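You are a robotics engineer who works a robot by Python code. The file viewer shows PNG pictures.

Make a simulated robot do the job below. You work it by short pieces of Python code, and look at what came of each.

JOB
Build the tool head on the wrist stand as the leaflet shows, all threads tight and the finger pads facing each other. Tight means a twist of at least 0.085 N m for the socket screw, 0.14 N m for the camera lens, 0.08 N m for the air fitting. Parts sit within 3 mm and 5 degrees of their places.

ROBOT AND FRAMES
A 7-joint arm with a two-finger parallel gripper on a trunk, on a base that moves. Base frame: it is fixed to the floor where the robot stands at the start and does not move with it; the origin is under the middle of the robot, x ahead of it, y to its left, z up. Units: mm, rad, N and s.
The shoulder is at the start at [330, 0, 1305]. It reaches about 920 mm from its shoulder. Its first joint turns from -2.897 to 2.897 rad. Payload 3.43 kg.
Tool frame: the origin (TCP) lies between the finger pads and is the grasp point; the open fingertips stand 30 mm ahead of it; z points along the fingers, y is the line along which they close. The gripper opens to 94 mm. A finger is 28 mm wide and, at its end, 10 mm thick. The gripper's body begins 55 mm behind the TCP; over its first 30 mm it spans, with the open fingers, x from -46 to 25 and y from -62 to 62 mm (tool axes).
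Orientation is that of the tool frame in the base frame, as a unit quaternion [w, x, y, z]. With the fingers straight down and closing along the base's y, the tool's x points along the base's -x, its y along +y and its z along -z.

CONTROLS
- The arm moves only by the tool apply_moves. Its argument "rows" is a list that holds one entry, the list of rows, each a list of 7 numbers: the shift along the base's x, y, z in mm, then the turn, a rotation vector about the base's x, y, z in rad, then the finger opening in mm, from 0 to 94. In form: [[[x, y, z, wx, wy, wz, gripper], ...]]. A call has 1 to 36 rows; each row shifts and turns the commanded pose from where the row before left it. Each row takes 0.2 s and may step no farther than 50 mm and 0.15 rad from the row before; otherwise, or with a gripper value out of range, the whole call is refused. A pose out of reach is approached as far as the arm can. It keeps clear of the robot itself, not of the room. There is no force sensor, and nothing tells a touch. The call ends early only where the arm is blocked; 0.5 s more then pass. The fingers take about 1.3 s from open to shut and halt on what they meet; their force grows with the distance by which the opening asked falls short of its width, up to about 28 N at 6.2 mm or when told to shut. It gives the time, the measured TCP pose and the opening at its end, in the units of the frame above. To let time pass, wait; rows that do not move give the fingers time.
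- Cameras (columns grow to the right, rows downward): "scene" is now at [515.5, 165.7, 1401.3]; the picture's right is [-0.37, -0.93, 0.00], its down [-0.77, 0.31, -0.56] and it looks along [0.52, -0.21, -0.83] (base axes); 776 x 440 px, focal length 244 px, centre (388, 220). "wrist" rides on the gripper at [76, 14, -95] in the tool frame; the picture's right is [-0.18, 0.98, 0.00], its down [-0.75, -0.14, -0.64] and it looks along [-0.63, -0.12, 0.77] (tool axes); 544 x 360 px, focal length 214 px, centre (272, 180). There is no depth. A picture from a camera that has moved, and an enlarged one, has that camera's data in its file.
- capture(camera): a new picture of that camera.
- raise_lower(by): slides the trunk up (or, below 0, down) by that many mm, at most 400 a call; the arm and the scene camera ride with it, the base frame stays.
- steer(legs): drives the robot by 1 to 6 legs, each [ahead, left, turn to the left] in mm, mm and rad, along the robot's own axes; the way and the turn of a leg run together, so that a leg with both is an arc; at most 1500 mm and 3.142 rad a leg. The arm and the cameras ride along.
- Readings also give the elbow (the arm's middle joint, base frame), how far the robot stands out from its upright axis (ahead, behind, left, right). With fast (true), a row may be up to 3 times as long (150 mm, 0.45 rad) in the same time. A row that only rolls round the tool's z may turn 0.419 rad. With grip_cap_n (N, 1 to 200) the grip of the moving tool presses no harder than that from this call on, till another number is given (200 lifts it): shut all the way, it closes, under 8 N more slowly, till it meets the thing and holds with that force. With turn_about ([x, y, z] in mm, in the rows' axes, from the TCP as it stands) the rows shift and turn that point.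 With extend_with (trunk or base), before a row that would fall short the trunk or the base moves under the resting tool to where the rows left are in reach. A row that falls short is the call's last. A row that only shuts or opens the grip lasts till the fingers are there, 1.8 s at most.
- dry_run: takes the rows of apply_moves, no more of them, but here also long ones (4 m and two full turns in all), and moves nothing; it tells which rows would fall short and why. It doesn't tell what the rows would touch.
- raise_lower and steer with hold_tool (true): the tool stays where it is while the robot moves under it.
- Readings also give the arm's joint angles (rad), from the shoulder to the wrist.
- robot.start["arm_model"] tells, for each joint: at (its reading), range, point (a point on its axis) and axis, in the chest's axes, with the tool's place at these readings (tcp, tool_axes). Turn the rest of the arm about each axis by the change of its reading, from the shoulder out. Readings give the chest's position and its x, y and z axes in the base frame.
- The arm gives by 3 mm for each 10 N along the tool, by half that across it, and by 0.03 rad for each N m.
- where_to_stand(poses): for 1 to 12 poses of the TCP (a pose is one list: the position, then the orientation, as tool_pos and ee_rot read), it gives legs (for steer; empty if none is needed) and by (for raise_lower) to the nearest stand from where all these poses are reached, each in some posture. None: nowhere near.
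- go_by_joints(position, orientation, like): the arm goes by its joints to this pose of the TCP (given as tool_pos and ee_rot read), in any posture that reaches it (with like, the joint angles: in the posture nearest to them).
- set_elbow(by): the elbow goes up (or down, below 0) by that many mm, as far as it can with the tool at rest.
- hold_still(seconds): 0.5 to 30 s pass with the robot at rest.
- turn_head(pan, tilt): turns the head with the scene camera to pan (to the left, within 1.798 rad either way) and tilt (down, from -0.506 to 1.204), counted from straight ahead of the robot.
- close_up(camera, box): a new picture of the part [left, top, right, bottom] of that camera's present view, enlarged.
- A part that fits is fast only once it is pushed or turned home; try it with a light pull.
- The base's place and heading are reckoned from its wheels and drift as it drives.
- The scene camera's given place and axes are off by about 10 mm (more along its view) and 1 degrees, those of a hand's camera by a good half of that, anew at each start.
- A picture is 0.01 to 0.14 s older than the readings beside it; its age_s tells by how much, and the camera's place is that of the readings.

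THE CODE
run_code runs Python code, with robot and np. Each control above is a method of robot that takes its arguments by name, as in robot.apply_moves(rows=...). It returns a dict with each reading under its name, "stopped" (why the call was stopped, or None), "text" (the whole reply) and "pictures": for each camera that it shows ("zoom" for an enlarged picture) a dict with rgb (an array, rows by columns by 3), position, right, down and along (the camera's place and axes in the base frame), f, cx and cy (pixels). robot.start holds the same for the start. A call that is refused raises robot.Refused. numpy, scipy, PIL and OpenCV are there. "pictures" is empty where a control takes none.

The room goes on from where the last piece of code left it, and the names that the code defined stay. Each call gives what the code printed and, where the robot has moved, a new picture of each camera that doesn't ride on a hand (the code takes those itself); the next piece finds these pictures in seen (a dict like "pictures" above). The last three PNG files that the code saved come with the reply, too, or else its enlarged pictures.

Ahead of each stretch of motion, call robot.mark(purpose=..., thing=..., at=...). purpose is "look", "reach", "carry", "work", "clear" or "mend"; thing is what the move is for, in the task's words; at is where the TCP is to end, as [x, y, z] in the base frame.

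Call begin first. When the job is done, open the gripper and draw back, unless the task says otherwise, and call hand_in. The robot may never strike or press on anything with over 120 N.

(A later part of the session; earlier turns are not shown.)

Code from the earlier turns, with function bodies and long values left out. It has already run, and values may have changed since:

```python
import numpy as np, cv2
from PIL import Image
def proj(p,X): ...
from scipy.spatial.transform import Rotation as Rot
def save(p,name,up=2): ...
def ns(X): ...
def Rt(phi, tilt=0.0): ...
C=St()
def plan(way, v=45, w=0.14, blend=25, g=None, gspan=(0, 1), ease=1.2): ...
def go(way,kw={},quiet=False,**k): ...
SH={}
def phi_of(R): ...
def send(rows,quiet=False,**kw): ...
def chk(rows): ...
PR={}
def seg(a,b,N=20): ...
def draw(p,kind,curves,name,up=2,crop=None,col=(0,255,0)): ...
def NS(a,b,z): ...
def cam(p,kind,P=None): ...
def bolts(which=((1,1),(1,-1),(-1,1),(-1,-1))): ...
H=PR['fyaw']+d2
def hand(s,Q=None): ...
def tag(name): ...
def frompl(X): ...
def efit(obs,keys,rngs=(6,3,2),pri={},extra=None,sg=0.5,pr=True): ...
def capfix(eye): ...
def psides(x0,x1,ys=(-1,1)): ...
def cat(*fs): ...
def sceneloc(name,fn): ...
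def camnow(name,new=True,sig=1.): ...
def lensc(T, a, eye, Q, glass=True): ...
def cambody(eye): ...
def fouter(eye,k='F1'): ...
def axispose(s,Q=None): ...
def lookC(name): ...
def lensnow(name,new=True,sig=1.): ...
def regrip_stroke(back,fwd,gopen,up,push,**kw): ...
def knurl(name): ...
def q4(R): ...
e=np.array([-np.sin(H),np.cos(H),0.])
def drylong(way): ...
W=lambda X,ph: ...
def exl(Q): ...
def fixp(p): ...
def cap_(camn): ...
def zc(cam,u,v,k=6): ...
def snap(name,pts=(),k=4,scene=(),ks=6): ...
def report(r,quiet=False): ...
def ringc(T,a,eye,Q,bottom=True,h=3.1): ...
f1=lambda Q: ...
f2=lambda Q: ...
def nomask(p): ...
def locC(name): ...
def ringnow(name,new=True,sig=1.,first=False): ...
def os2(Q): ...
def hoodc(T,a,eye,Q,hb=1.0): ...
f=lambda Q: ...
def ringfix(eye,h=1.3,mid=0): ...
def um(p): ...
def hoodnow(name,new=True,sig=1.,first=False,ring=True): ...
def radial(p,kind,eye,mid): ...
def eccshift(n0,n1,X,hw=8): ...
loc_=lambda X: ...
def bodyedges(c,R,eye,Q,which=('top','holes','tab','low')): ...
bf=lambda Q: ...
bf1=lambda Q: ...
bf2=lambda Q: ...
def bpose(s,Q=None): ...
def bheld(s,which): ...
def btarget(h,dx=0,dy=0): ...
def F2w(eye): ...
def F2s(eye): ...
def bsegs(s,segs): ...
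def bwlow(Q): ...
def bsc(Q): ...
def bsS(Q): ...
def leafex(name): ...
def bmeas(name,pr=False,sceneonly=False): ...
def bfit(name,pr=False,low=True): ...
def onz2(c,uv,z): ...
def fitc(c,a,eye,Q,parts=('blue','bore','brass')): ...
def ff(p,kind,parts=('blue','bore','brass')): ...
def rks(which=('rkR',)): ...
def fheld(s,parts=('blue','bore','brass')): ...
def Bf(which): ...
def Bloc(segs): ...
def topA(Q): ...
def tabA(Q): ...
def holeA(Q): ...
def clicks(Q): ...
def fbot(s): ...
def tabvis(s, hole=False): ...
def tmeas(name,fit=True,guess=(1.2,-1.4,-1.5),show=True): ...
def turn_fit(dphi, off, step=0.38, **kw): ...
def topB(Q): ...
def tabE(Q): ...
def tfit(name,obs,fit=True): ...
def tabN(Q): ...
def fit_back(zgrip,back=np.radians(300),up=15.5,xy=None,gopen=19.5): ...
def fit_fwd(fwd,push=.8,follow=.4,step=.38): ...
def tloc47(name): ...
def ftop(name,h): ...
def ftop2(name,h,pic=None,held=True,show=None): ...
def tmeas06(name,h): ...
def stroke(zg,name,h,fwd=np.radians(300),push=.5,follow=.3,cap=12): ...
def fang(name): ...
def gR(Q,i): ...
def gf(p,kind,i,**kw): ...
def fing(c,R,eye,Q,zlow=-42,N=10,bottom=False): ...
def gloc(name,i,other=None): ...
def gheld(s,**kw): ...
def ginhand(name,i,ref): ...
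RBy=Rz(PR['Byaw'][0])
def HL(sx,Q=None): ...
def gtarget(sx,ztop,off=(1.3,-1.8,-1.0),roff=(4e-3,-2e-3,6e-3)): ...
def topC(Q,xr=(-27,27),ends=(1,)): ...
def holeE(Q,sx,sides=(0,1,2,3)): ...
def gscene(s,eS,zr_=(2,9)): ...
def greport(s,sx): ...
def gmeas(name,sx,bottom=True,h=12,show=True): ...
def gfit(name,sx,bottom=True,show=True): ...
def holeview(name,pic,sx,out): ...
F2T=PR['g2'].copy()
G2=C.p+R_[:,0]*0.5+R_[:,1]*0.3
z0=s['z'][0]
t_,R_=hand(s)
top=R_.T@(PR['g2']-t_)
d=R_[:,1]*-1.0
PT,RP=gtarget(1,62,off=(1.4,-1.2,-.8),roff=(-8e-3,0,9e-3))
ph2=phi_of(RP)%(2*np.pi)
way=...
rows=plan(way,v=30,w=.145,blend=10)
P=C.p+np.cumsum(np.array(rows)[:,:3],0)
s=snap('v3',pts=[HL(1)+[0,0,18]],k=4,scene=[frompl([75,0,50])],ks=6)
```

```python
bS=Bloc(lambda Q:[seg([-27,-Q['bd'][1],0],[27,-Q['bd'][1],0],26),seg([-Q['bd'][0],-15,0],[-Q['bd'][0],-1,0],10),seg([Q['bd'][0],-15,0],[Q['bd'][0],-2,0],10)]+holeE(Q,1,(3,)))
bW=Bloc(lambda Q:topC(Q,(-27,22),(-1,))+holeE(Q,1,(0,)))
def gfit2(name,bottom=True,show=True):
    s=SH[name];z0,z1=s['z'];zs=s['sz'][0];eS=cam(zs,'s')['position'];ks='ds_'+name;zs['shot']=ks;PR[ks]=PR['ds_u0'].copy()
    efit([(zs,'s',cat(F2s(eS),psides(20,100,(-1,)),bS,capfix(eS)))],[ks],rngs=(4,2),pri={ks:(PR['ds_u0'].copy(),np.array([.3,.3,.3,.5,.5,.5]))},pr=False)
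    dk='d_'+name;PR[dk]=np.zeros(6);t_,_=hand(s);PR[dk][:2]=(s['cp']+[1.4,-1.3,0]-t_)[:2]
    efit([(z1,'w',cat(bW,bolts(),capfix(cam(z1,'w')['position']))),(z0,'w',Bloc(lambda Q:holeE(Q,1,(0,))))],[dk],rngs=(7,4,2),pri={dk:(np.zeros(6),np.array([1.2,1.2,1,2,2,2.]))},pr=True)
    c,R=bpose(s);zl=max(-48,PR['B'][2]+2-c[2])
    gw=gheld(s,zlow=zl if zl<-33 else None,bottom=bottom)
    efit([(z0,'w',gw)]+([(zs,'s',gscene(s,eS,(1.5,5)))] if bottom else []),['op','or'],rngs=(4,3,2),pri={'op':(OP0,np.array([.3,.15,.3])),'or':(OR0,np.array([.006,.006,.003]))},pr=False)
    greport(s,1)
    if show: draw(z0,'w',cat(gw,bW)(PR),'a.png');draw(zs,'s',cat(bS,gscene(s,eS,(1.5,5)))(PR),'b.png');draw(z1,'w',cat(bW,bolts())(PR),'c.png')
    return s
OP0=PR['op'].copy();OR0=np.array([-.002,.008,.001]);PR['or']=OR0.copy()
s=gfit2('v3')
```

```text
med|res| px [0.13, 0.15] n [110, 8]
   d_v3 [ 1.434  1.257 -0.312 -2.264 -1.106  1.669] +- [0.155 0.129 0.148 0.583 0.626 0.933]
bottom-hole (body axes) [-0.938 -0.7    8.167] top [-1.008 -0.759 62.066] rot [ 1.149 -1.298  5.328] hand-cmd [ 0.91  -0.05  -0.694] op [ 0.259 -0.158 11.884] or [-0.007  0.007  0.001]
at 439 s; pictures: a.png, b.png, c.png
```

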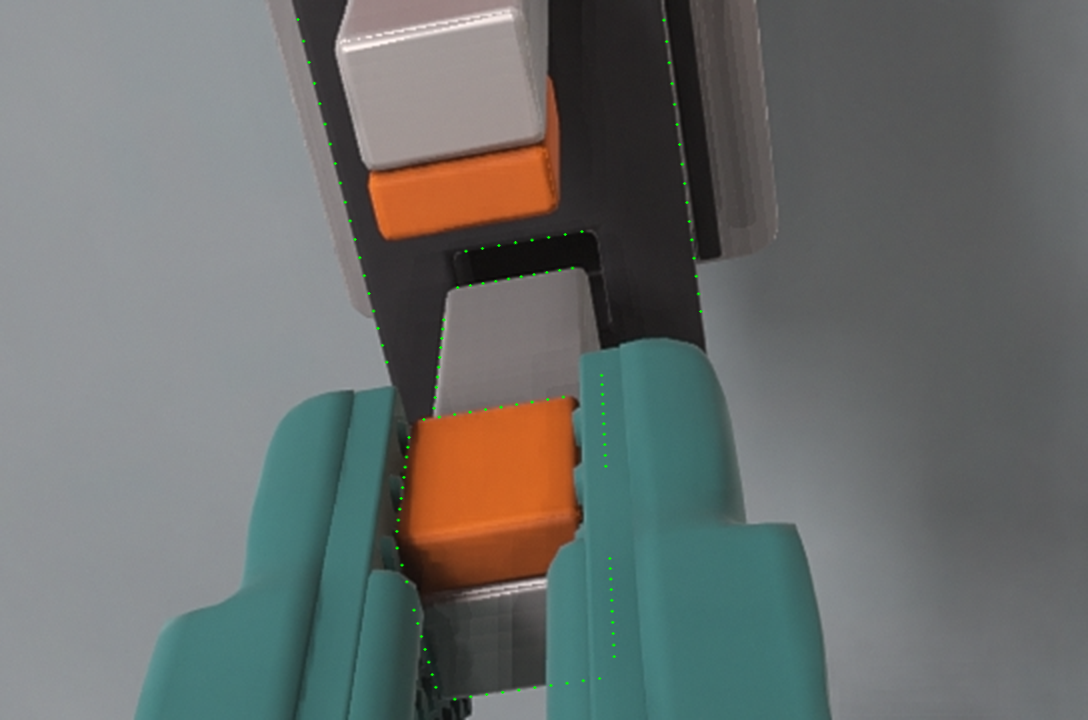

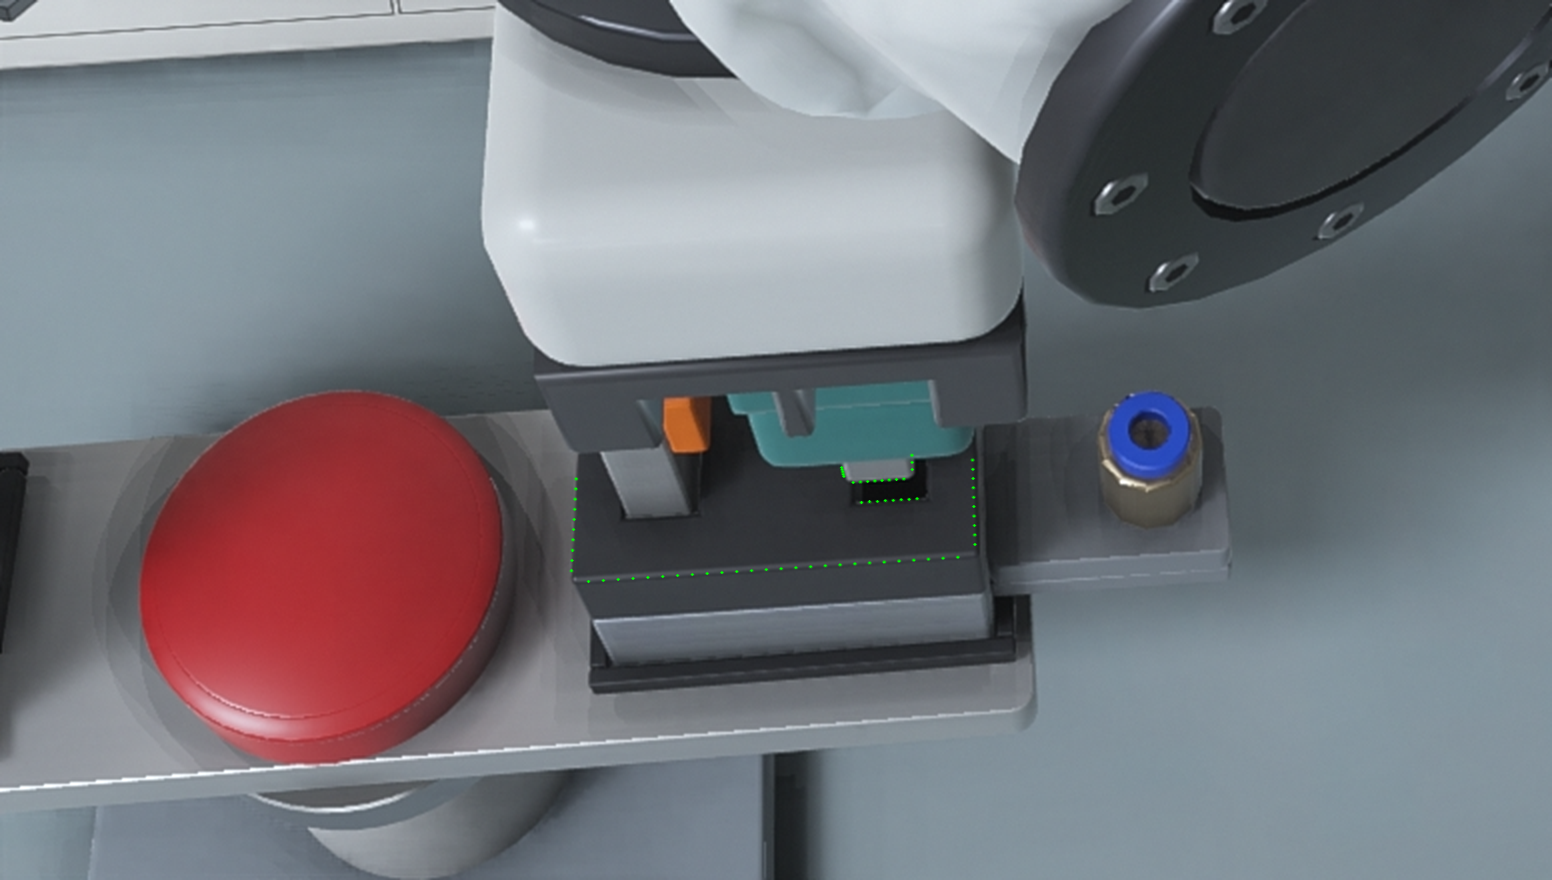

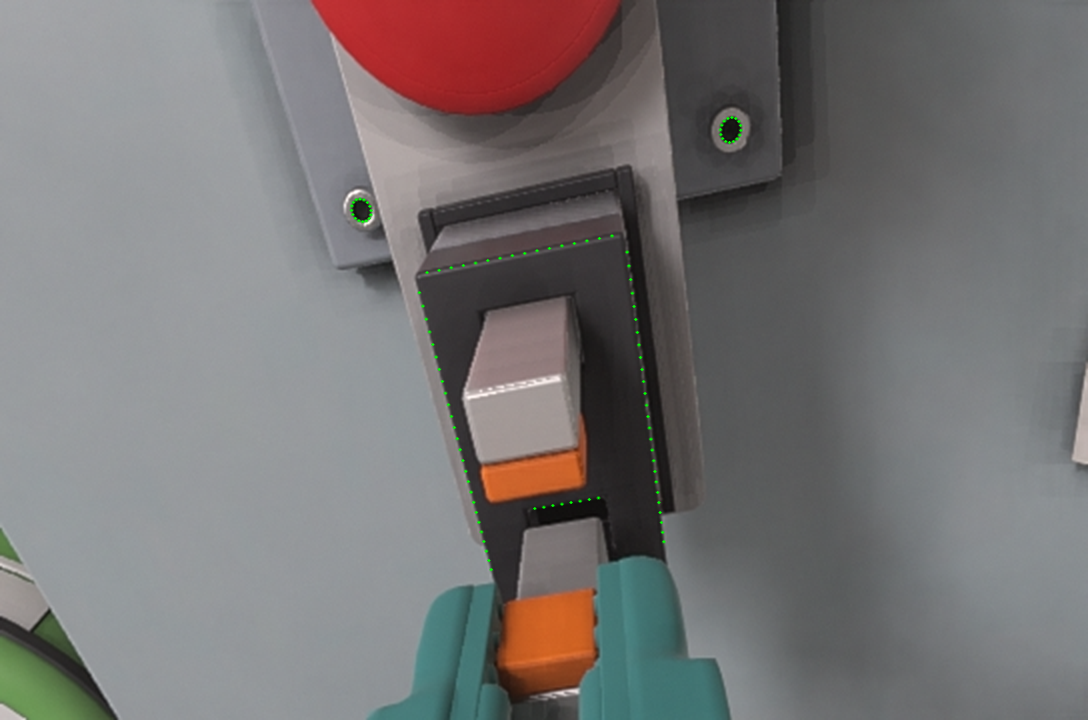

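```python
def gmeas2(name,bottom=True,h=14):
    s=snap(name,pts=[HL(1)+[0,0,h]],k=4,scene=[frompl([75,0,50])],ks=6)
    s['z'].append(zc('wrist',*proj(cam(s['w'],'w'),PR['B']+RBy@[-15,0,0]),2.2));tag(name)
    return gfit2(name,bottom)
OP0=PR['op'].copy();OR0=PR['or'].copy()
d=RBy@np.array([.6,.5,0])
send([list(d+[0,0,-3.2])+[0,0,0,0],[0,0,-2.8,0,0,0,0]])
s=gmeas2('v4')
```

```text
t=440.0 cmd [1005.372 -138.966 1055.179] meas-cmd [-0.372 -1.634  0.421] rot(mrad) [-7.214 -3.627 12.021] open 13.3 q [ 0.579  1.768 -1.848  2.386  1.513 -1.241 -2.621] elb [974.2, -466.8, 1372.7] trunk 108.0 
med|res| px [0.24, 0.13] n [109, 8]
   d_v4 [-0.377  1.066 -1.556  0.373 -2.19   1.192] +- [0.146 0.13  0.142 0.615 0.735 0.978]
bottom-hole (body axes) [ 0.144 -0.454  1.295] top [ 0.329 -0.557 55.197] rot [1.885 3.383 2.394] hand-cmd [ 0.338 -0.727 -1.703] op [ 0.288 -0.142 11.744] or [-0.005  0.008  0.003]
at 440 s; pictures: scene, a.png, b.png, c.png
```

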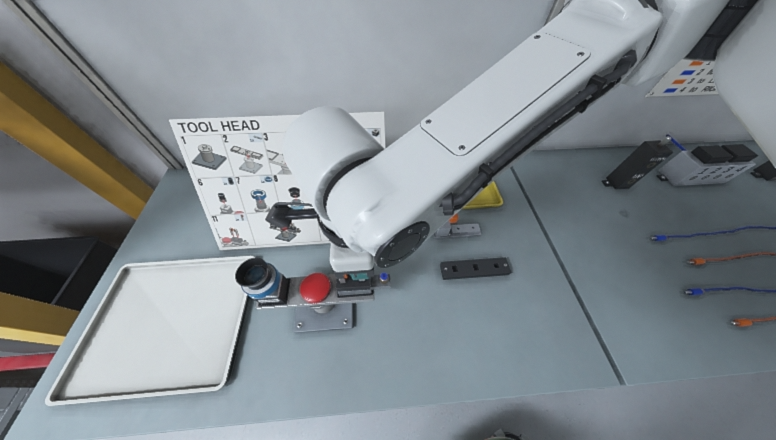

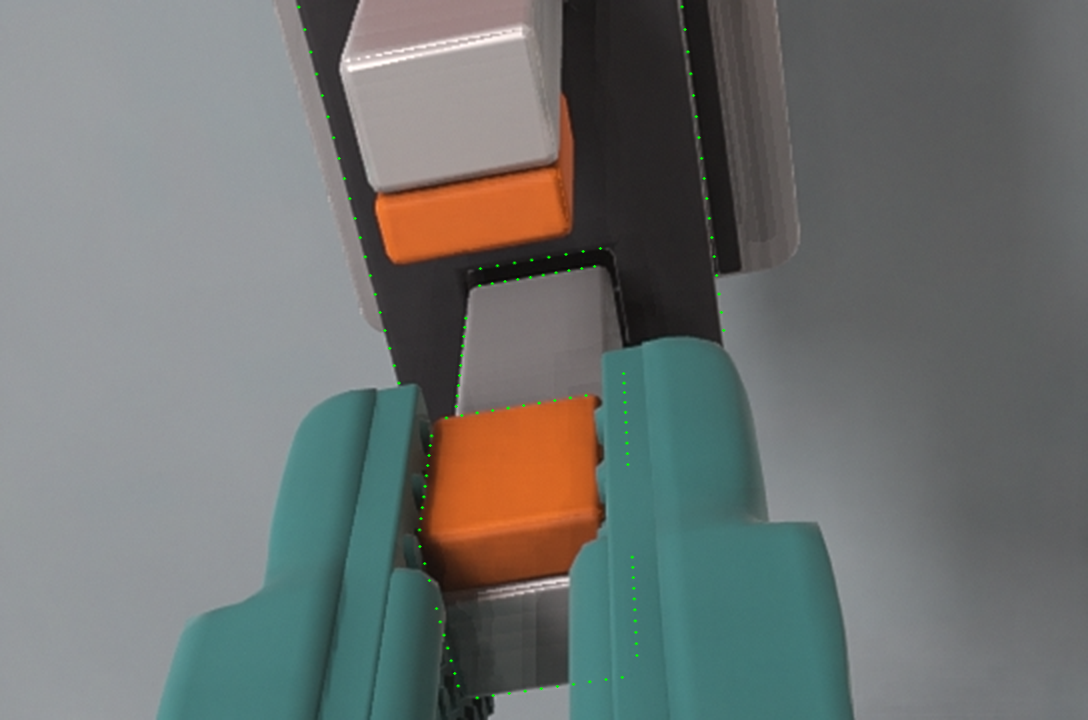

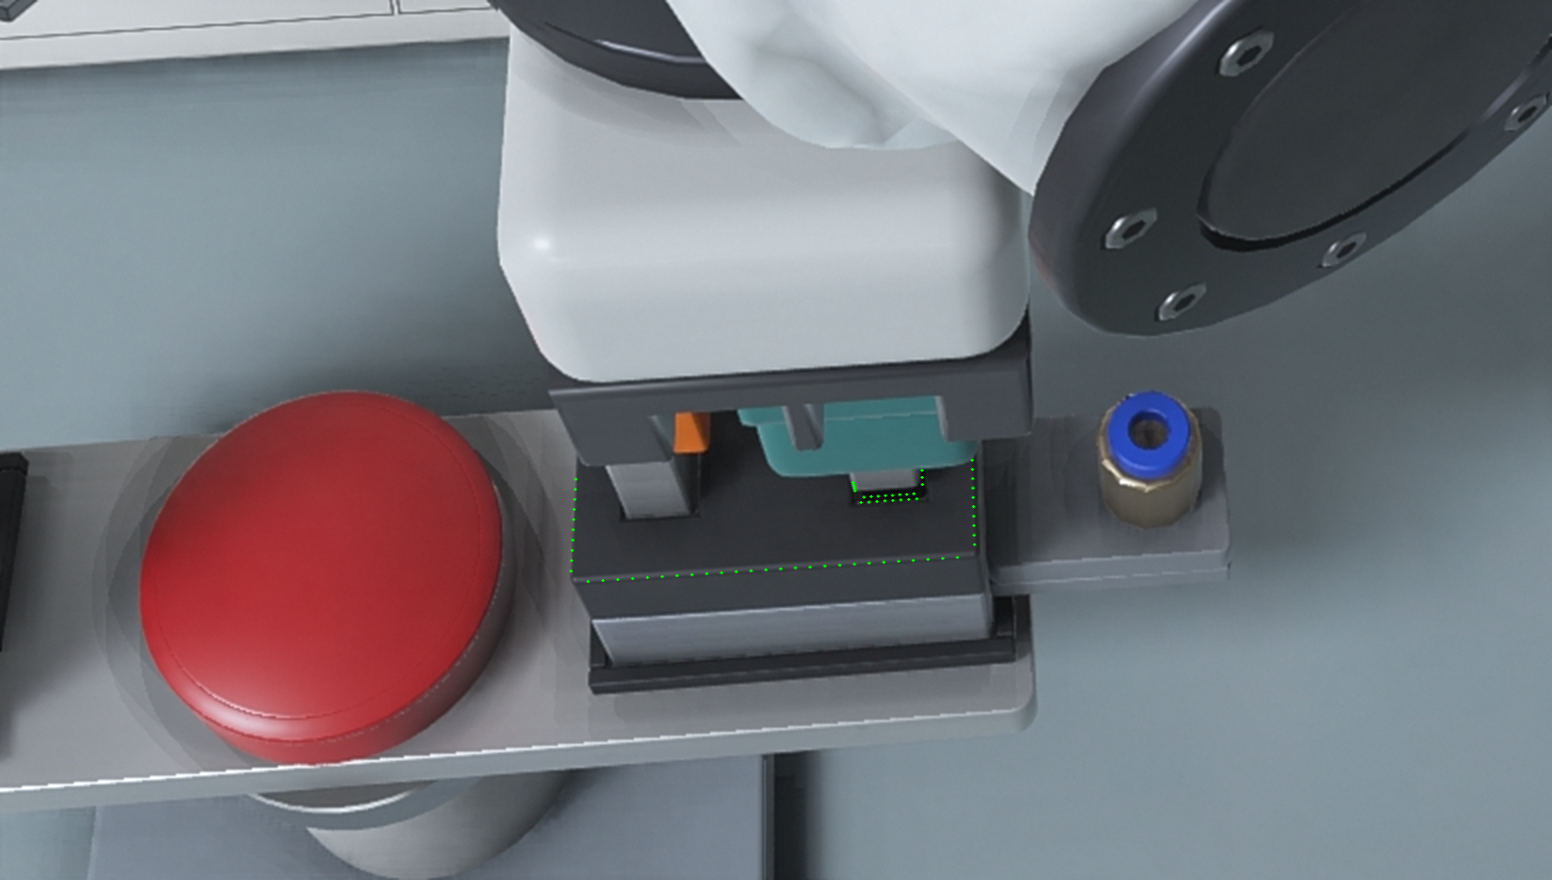

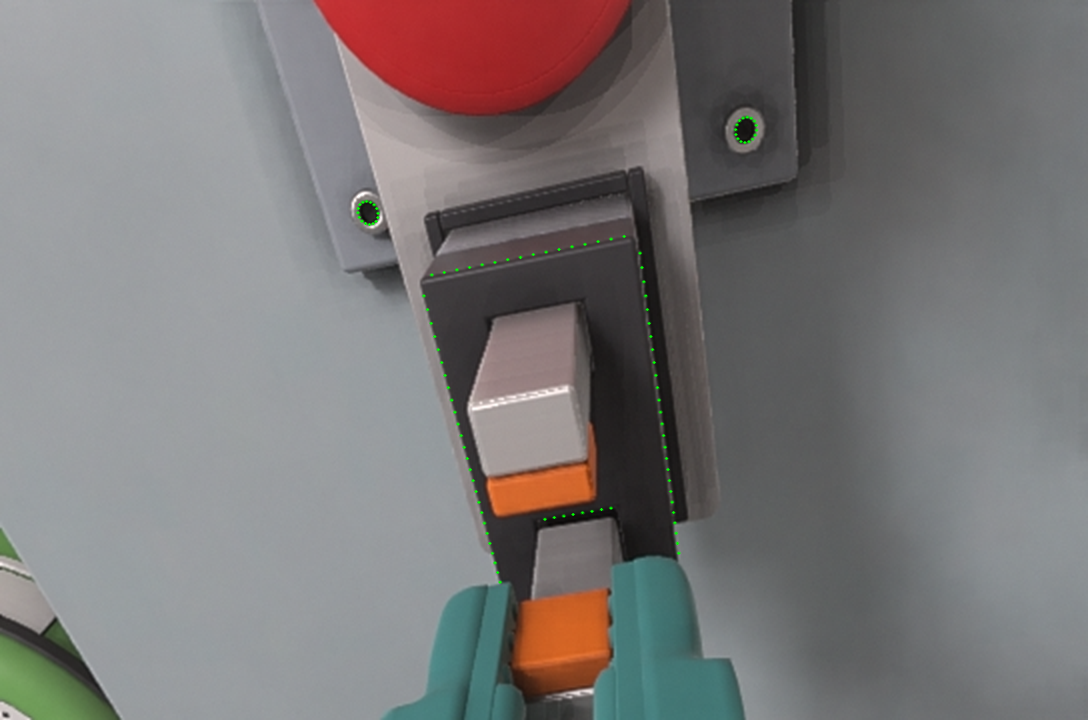

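```python
s=SH['v4'];z0,z1=s['z'];zs=s['sz'][0];eS=cam(zs,'s')['position']
PR['op']=OP0.copy();PR['or']=OR0.copy();PR['d_v4']=np.zeros(6);t_,_=hand(s);PR['d_v4'][:3]=s['cp']+[.9,-.5,-.7]-t_
gw=gheld(s,zlow=-48,bottom=True)
efit([(z1,'w',cat(bW,bolts())),(z0,'w',cat(gw,Bloc(lambda Q:holeE(Q,1,(0,))))),(zs,'s',gscene(s,eS,(1.5,5)))],['d_v4','op','or'],rngs=(4,3,2),pri={'d_v4':(np.zeros(6),np.array([1.2,1.2,1,2,2,2.])),'op':(OP0,np.ones(3)*.1),'or':(OR0,np.ones(3)*.002)})
greport(s,1)
draw(z0,'w',cat(gw,bW)(PR),'a.png');draw(zs,'s',cat(bS,gscene(s,eS,(1.5,5)))(PR),'b.png',crop=(700,380,1050,600));draw(z1,'w',cat(bW,bolts())(PR),'c.png')
```

```text
med|res| px [0.1, 0.12, 0.08] n [107, 57, 11]
   d_v4 [ 0.67   2.273 -0.21  -3.423  0.971  1.915] +- [0.134 0.115 0.105 0.558 0.574 0.913]
   op [ 0.232 -0.17  11.896] +- [0.05  0.035 0.076]
   or [-0.006  0.007  0.002] +- [0.001 0.001 0.002]
bottom-hole (body axes) [-0.51  -0.062  2.864] top [-0.584 -0.095 56.767] rot [ 0.593 -1.428  4.22 ] hand-cmd [1.135 0.094 0.019] op [ 0.232 -0.169 11.896] or [-0.006  0.007  0.002]
at 440 s; pictures: a.png, b.png, c.png
```

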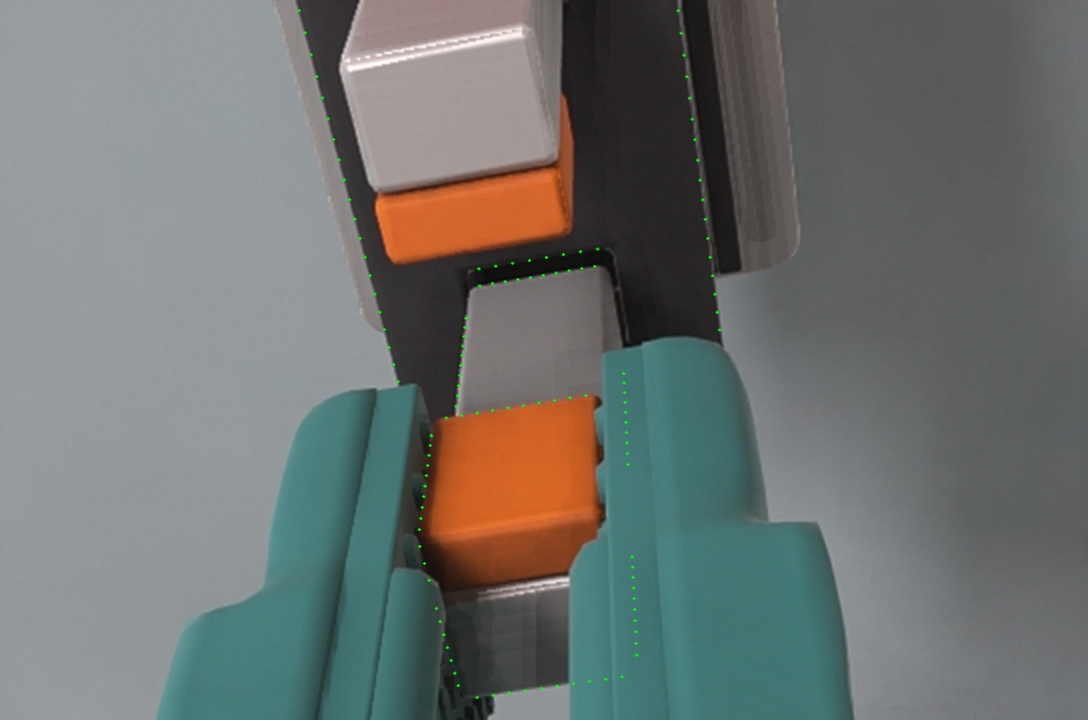

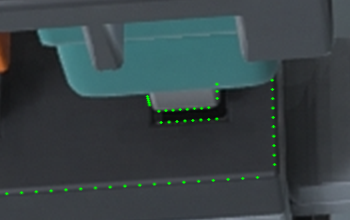

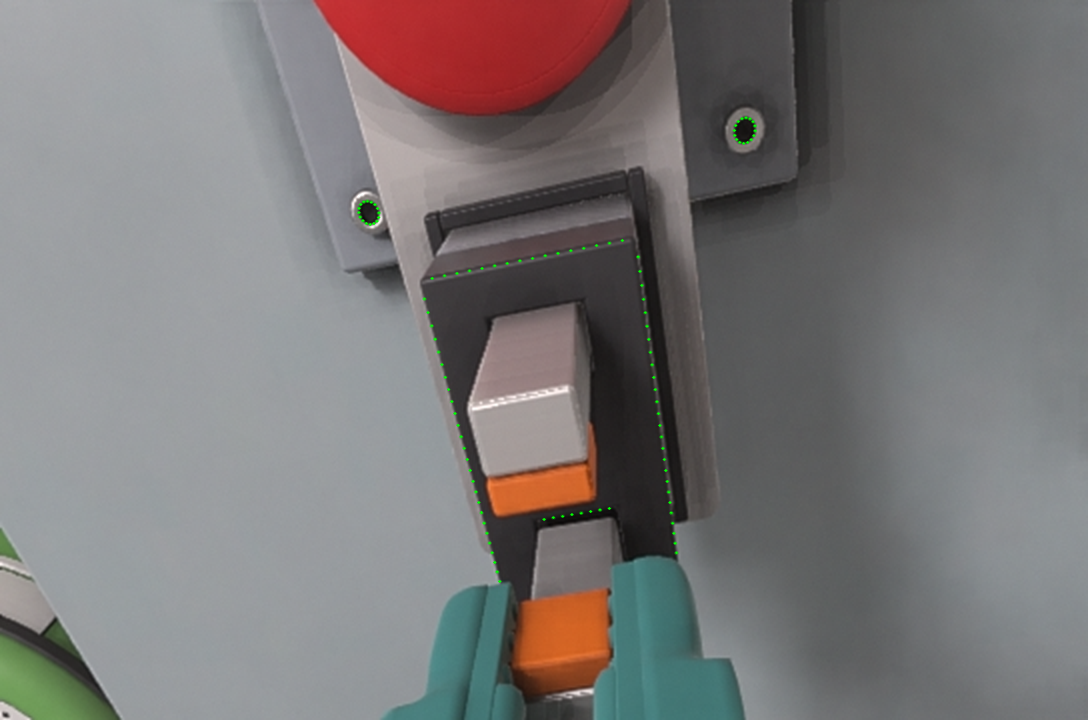

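```python
def gmeas3(name,guess):
    s=snap(name,pts=[HL(1)+[0,0,14]],k=4,scene=[frompl([75,0,50])],ks=6)
    s['z'].append(zc('wrist',*proj(cam(s['w'],'w'),PR['B']+RBy@[-15,0,0]),2.2));tag(name);dk='d_'+name
    z0,z1=s['z'];t_,_=hand(s);PR[dk][:3]=np.array(guess)-t_
    gw=gheld(s,zlow=None)
    efit([(z1,'w',cat(Bloc(lambda Q:topC(Q,(-27,18),(-1,))),bolts()))],[dk],rngs=(5,3,2),pri={dk:(np.zeros(6),np.array([1.2,1.2,1,2,2,2.]))})
    efit([(z0,'w',gw)],['op','or'],rngs=(4,2),pri={'op':(OP0,np.array([.1,.1,.5])),'or':(OR0,np.ones(3)*.002)},pr=False)
    greport(s,1);draw(z0,'w',cat(gw,bW)(PR),'a.png');draw(z1,'w',cat(bW,bolts())(PR),'b.png');return s
d=RBy@np.array([.4,0.05,0])
send([list(d+[0,0,-1.5])+[0,0,0,0],[0,0,-2.5,0,0,0,0],[0,0,-4,0,0,0,0]])
dz=C.r['tool_pos'][2]-C.p[2]
s=gmeas3('v5',C.p+[1.1,0,max(dz-.7,-.5)])
```

```text
t=440.9 cmd [1005.298 -139.363 1047.179] meas-cmd [ 0.702 -1.437  4.821] rot(mrad) [-10.452  -5.976  12.035] open 13.3 q [ 0.576  1.759 -1.859  2.381  1.499 -1.241 -2.62 ] elb [974.4, -462.7, 1368.0] trunk 108.0 
med|res| px [0.18] n [100]
   d_v5 [ 1.041  1.456 -3.031 -2.613 -2.848  0.62 ] +- [0.155 0.135 0.213 0.657 0.824 1.041]
bottom-hole (body axes) [-0.184  0.12  -3.512] top [-0.224 -0.204 50.392] rot [ 6.064 -0.773  3.487] hand-cmd [0.939 0.223 1.714] op [ 0.192 -0.158 11.965] or [-0.007  0.007  0.001]
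at 441 s; pictures: scene, a.png, b.png
```

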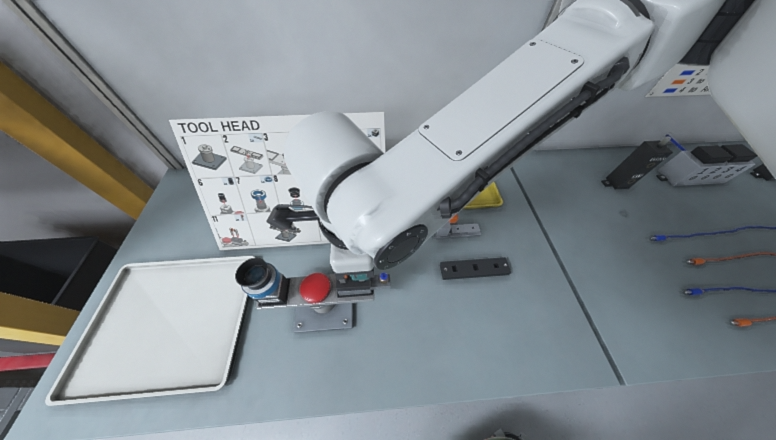

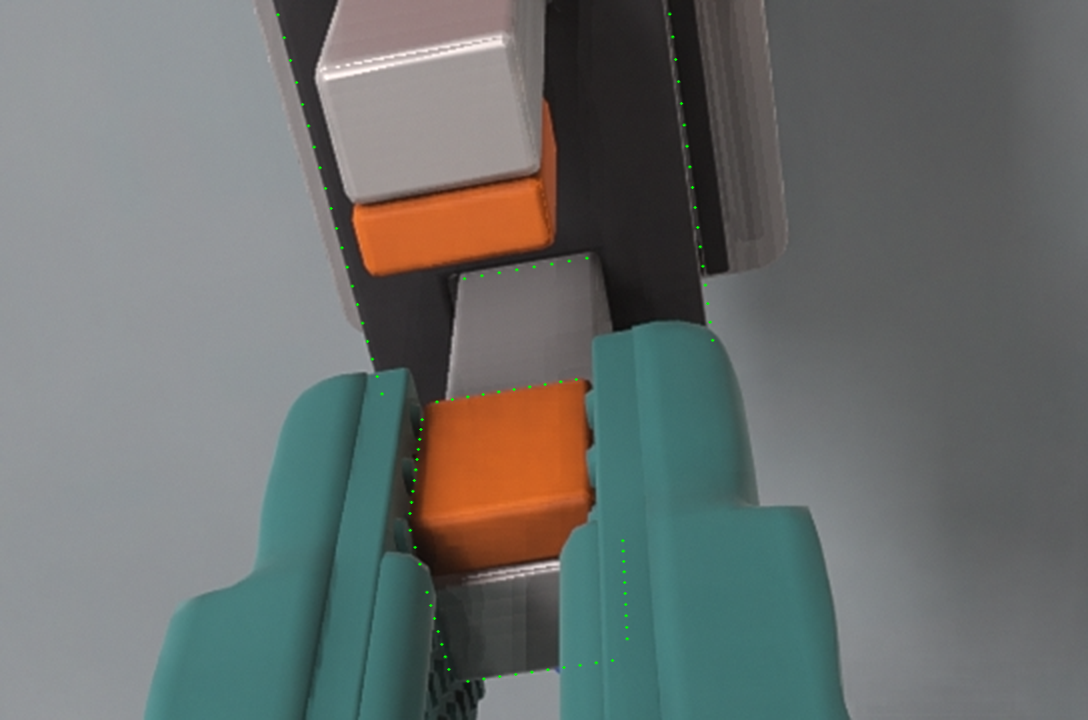

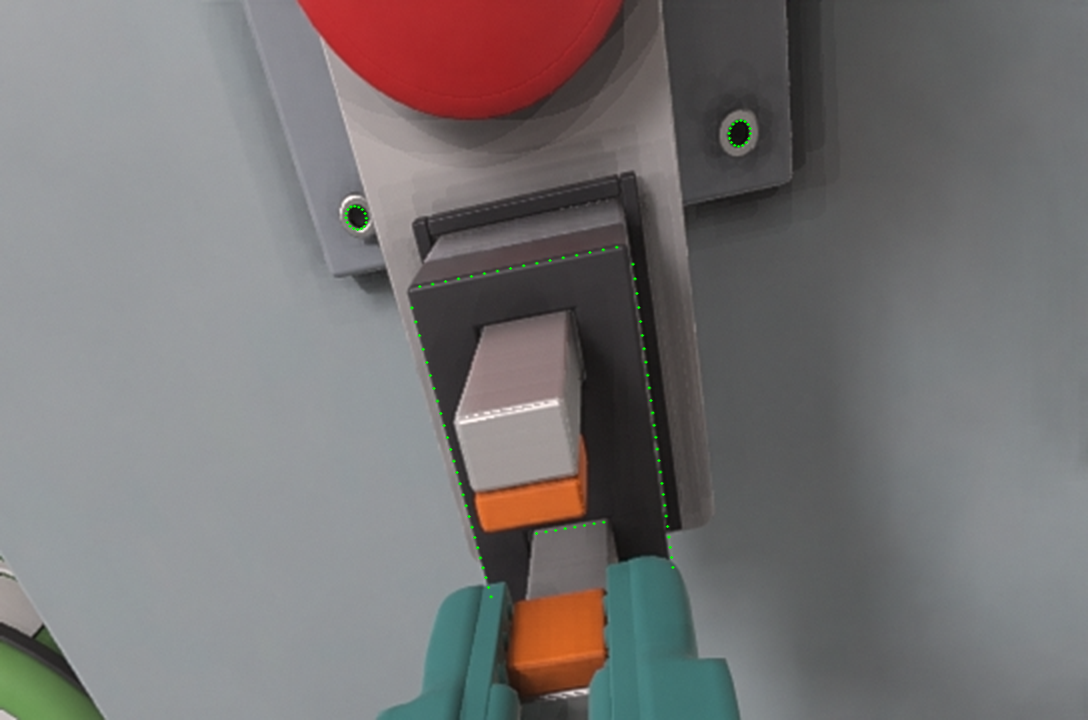

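```python
s=SH['v5'];zs=s['sz'][0];eS=cam(zs,'s')['position'];zs['shot']='ds_v5';PR['ds_v5']=PR['ds_v4'].copy()
ims=[SH[k]['sz'][0]['rgb'][190:290,360:510] for k in ('v3','v4','v5')]
Image.fromarray(np.concatenate(ims,1)).resize((1800,400),Image.LANCZOS).save('a.png')
print([np.round(SH[k]['s']['position'],1) for k in ('v3','v4','v5')],[np.round(SH[k]['w']['position'],1) for k in ('v3','v4','v5')])
ims=[SH[k]['z'][0]['rgb'][100:200,200:330] for k in ('v4','v5')]
im=np.concatenate(ims,1).astype(float);im=np.clip((im/140.)**.7*255,0,255).astype(np.uint8)
Image.fromarray(im).resize((1560,600),Image.LANCZOS).save('b.png')
```

```text
[array([ 833.3, -128.7, 1404.7]), array([ 833.3, -128.7, 1404.7]), array([ 832.9, -128.9, 1405.2])] [array([1041.5,  -70.9, 1155.2]), array([1042.8,  -72.5, 1149.8]), array([1041.8,  -72. , 1146.5])]
at 441 s; pictures: a.png, b.png
```

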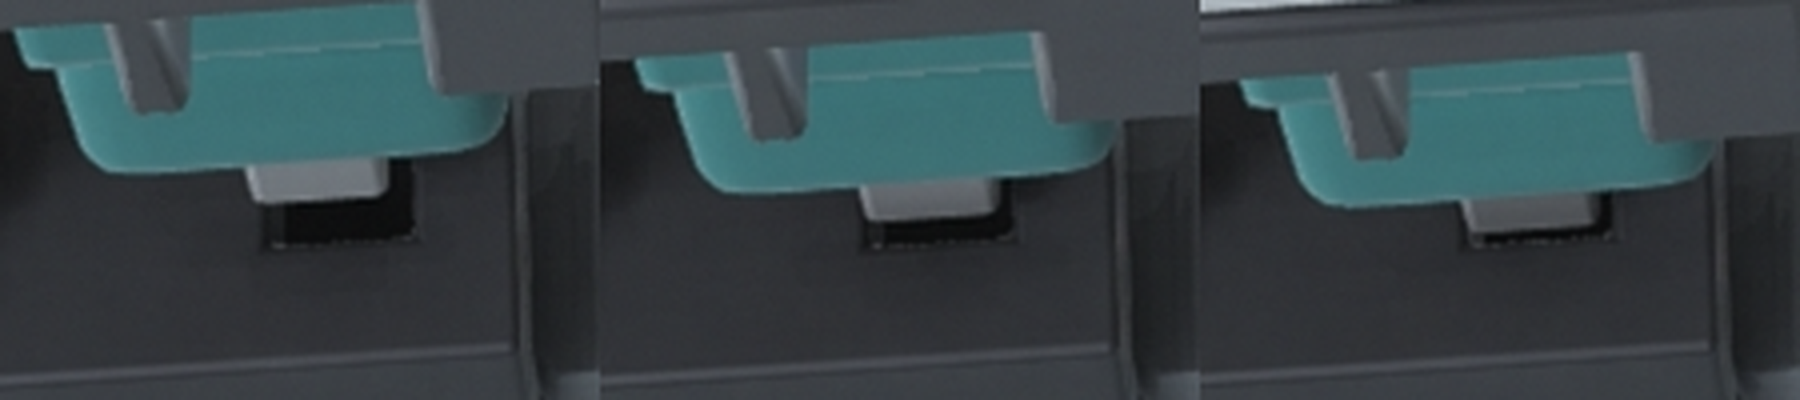

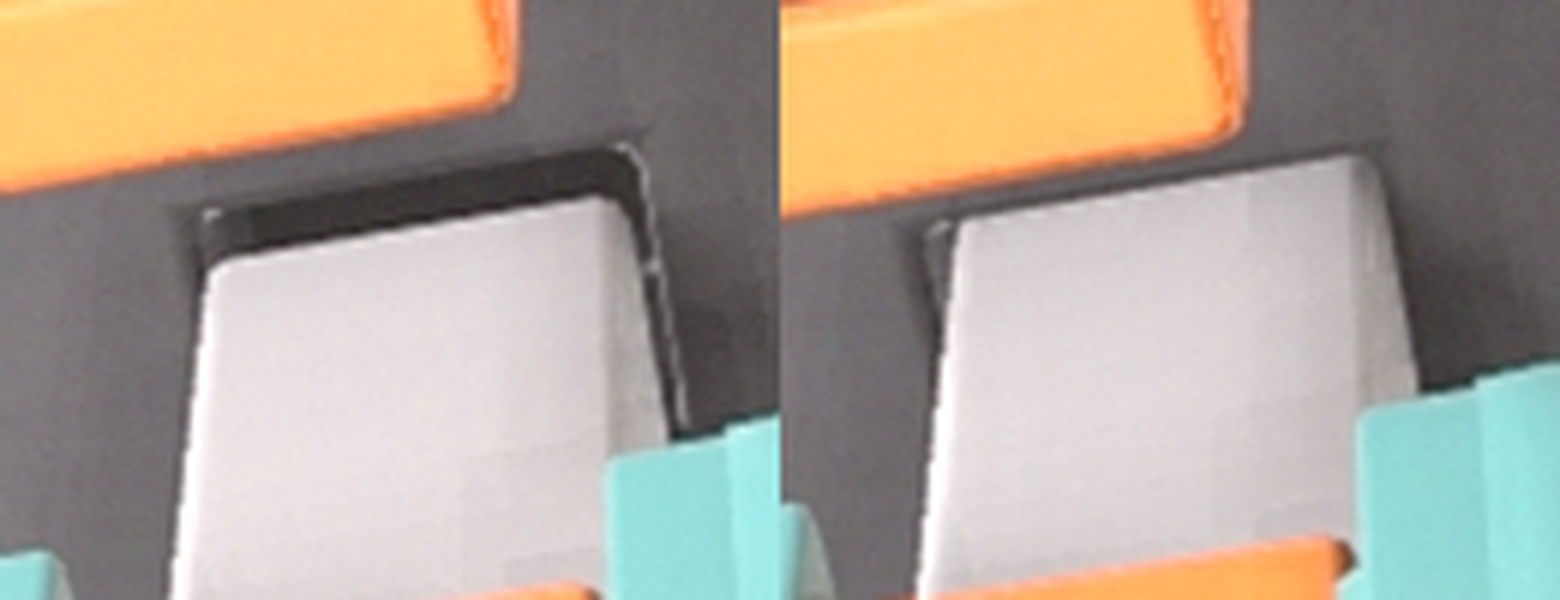

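```python
z0,z1=s['z'];PR['op']=OP0.copy();PR['or']=OR0.copy();PR['d_v5']=np.zeros(6);t_,_=hand(s);PR['d_v5'][:3]=s['cp']+[1.2,1.2,4.5]-t_
efit([(zs,'s',cat(F2s(eS),psides(20,100,(-1,)),bS,capfix(eS)))],['ds_v5'],rngs=(4,2),pri={'ds_v5':(PR['ds_u0'].copy(),np.array([.3,.3,.3,.5,.5,.5]))},pr=False)
# first finger as a near landmark, fitted from v3/v4
PR['g1']=HL(-1)+[0,0,40.2];PR['g1r']=np.array([0,0,PR['Byaw'][0]-(H-np.pi/2)])
def f1w(p): return gf(p,'w',1,zlow=None)
efit([(SH[k]['z'][j],'w',f1w(SH[k]['z'][j])) for k in ('v3','v4') for j in (0,1)]+[(SH['v0']['sz'][0],'s',gf(SH['v0']['sz'][0],'s',1,zlow=-36))][:0],['g1','g1r'],rngs=(6,3,2),pri={'g1':(PR['g1'].copy(),np.array([.3,.3,.3])),'g1r':(PR['g1r'].copy(),np.ones(3)*.005)})
print(RBy.T@(PR['g1']-HL(-1)))
gw=gheld(s,zlow=-48)
efit([(z1,'w',cat(Bloc(lambda Q:topC(Q,(-27,18),(-1,))),bolts(),f1w(z1))),(z0,'w',cat(gw,f1w(z0))),(zs,'s',gscene(s,eS,(1.5,5)))],['d_v5','op','or'],rngs=(5,3,2),pri={'d_v5':(np.zeros(6),np.array([1.2,1.2,1,2,2,2.])),'op':(OP0,np.ones(3)*.1),'or':(OR0,np.ones(3)*.002)})
greport(s,1)
draw(z0,'w',cat(gw,bW,f1w(z0))(PR),'a.png');draw(zs,'s',cat(bS,gscene(s,eS,(1.5,5)))(PR),'b.png',up=4,crop=(1500,800,2050,1150));draw(z1,'w',cat(bW,bolts(),f1w(z1))(PR),'c.png')
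```

```text
med|res| px [0.51, 0.14, 0.4, 0.17] n [35, 40, 38, 40]
   g1 [1016.578 -106.163 1026.583] +- [0.058 0.066 0.181]
   g1r [-0.004 -0.007  0.002] +- [0.004 0.003 0.003]
[-0.607 -0.184 40.048]
med|res| px [0.1, 0.26, 0.15] n [140, 82, 11]
   d_v5 [ 2.155  1.82  -1.225 -3.354  1.293  2.139] +- [0.086 0.079 0.096 0.434 0.418 0.825]
   op [ 0.22  -0.139 11.913] +- [0.05  0.03  0.074]
   or [-0.005  0.006  0.001] +- [0.001 0.002 0.002]
bottom-hole (body axes) [-0.54   0.523 -1.452] top [-0.707  0.485 52.453] rot [ 0.733 -3.122  4.88 ] hand-cmd [1.766 0.461 3.723] op [ 0.22  -0.139 11.913] or [-0.005  0.006  0.001]
at 441 s; pictures: a.png, b.png, c.png
```

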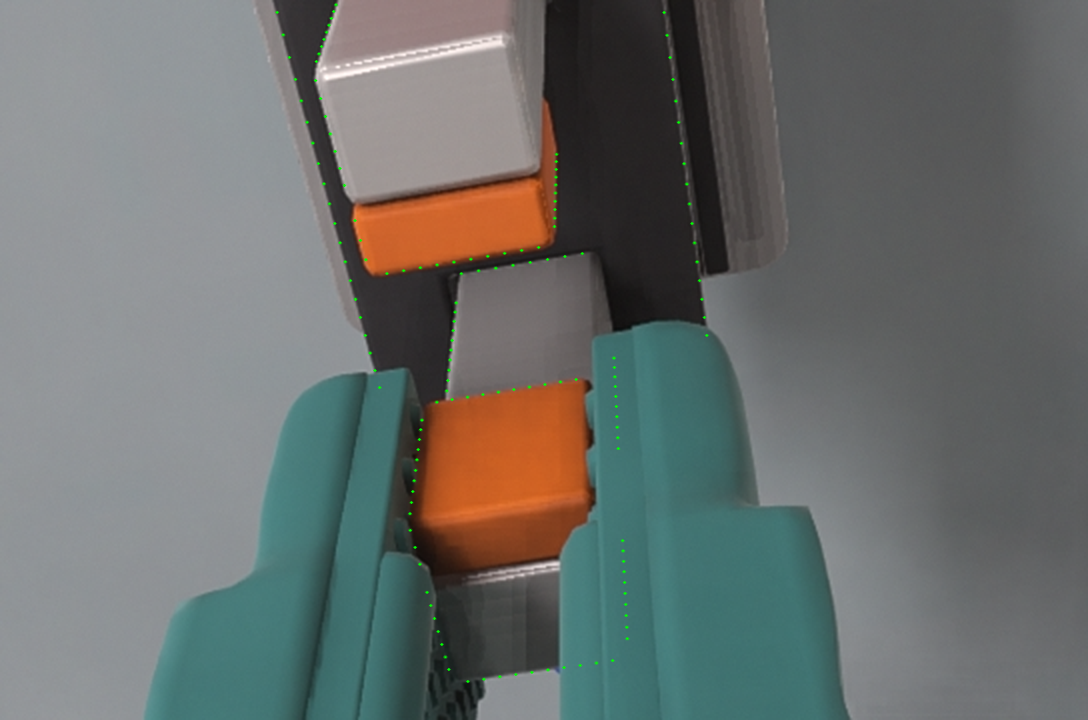

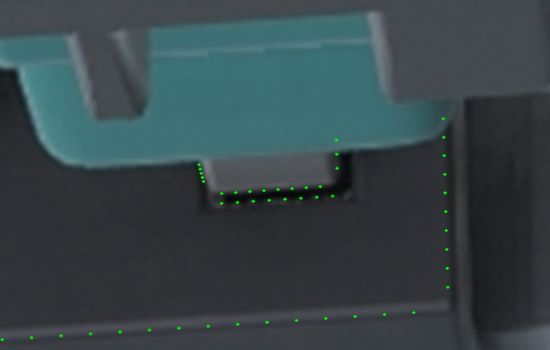

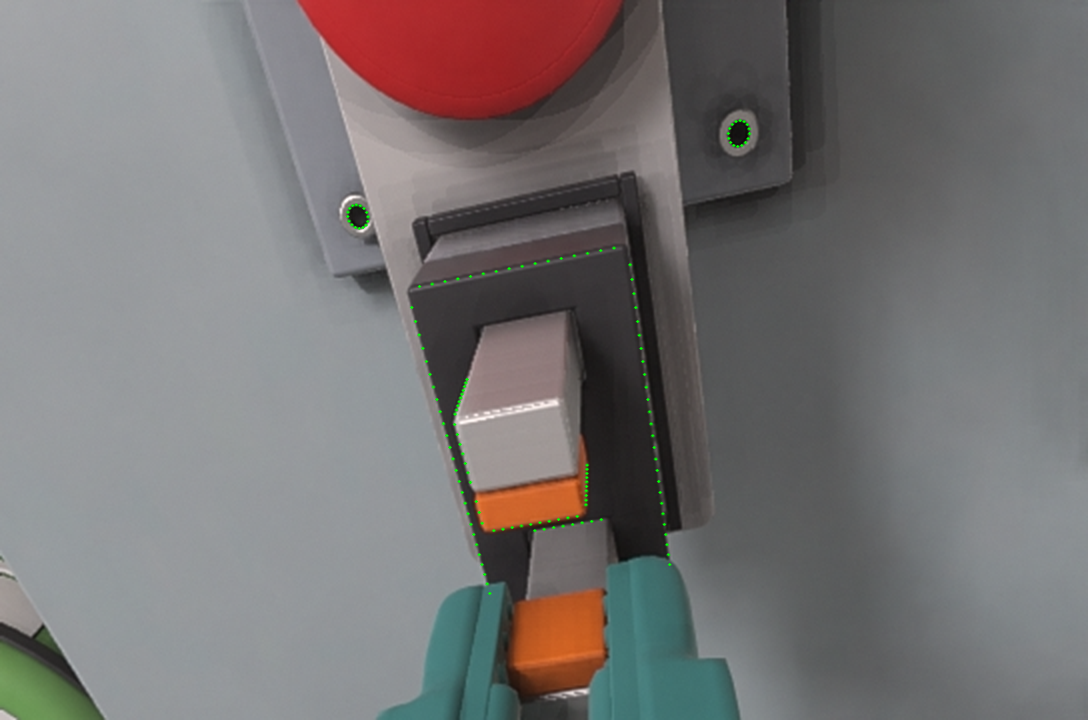

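```python
robot.mark(purpose='mend',thing='finger',at=[float(v) for v in C.p+[0,0,-2]])
d=RBy@np.array([.75,-.55,0])
send([list(d*.5+[0,0,3.8])+[0,0,0,0],list(d*.5+[0,0,.4])+[0,0,0,0],[0,0,-2.5,0,0,0,0],[0,0,-3,0,0,0,0]])
def gmeas4(name):
    s=snap(name,pts=[HL(1)+[0,0,14]],k=4,scene=[frompl([75,0,50])],ks=6)
    s['z'].append(zc('wrist',*proj(cam(s['w'],'w'),PR['B']+RBy@[-15,0,0]),2.2));tag(name);dk='d_'+name
    z0,z1=s['z'];t_,_=hand(s);PR[dk][:3]=np.r_[s['cp'][:2]+[1.3,0],s['p'][2]-.7]-t_
    gw=gheld(s,zlow=None);pp={dk:(np.zeros(6),np.array([1.2,1.2,1,2,2,2.]))}
    efit([(z1,'w',cat(bolts(),f1w(z1))),(z0,'w',f1w(z0))],[dk],rngs=(8,4),pri=pp,pr=False)
    efit([(z1,'w',cat(Bloc(lambda Q:topC(Q,(-27,18),(-1,))),bolts(),f1w(z1))),(z0,'w',f1w(z0))],[dk],rngs=(3,2),pri=pp)
    efit([(z0,'w',gw)],['op','or'],rngs=(4,2),pri={'op':(OP0,np.array([.1,.1,.5])),'or':(OR0,np.ones(3)*.002)},pr=False)
    greport(s,1);draw(z0,'w',cat(gw,bW,f1w(z0))(PR),'a.png');save(s['sz'][0],'b.png');print(s['s']['position']);return s
s=gmeas4('v6')
```

```text
t=442.0 cmd [1004.547 -139.911 1045.879] meas-cmd [-0.047 -2.289  1.621] rot(mrad) [-4.435 -4.07   9.212] open 13.3 q [ 0.578  1.749 -1.871  2.381  1.485 -1.237 -2.618] elb [977.7, -466.5, 1362.9] trunk 108.0 
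med|res| px [0.12, 0.41] n [139, 35]
   d_v6 [ 1.353  0.551 -0.633 -1.779  1.362  2.466] +- [0.086 0.091 0.112 0.472 0.42  0.841]
bottom-hole (body axes) [ 0.421  0.39  -6.912] top [ 0.302  0.398 46.988] rot [-0.193 -2.223  4.329] hand-cmd [ 2.21   0.063 -0.381] op [ 0.2   -0.195 11.976] or [-0.006  0.007  0.001]
[ 833.3 -128.7 1404.7]
at 442 s; pictures: scene, a.png, b.png
```

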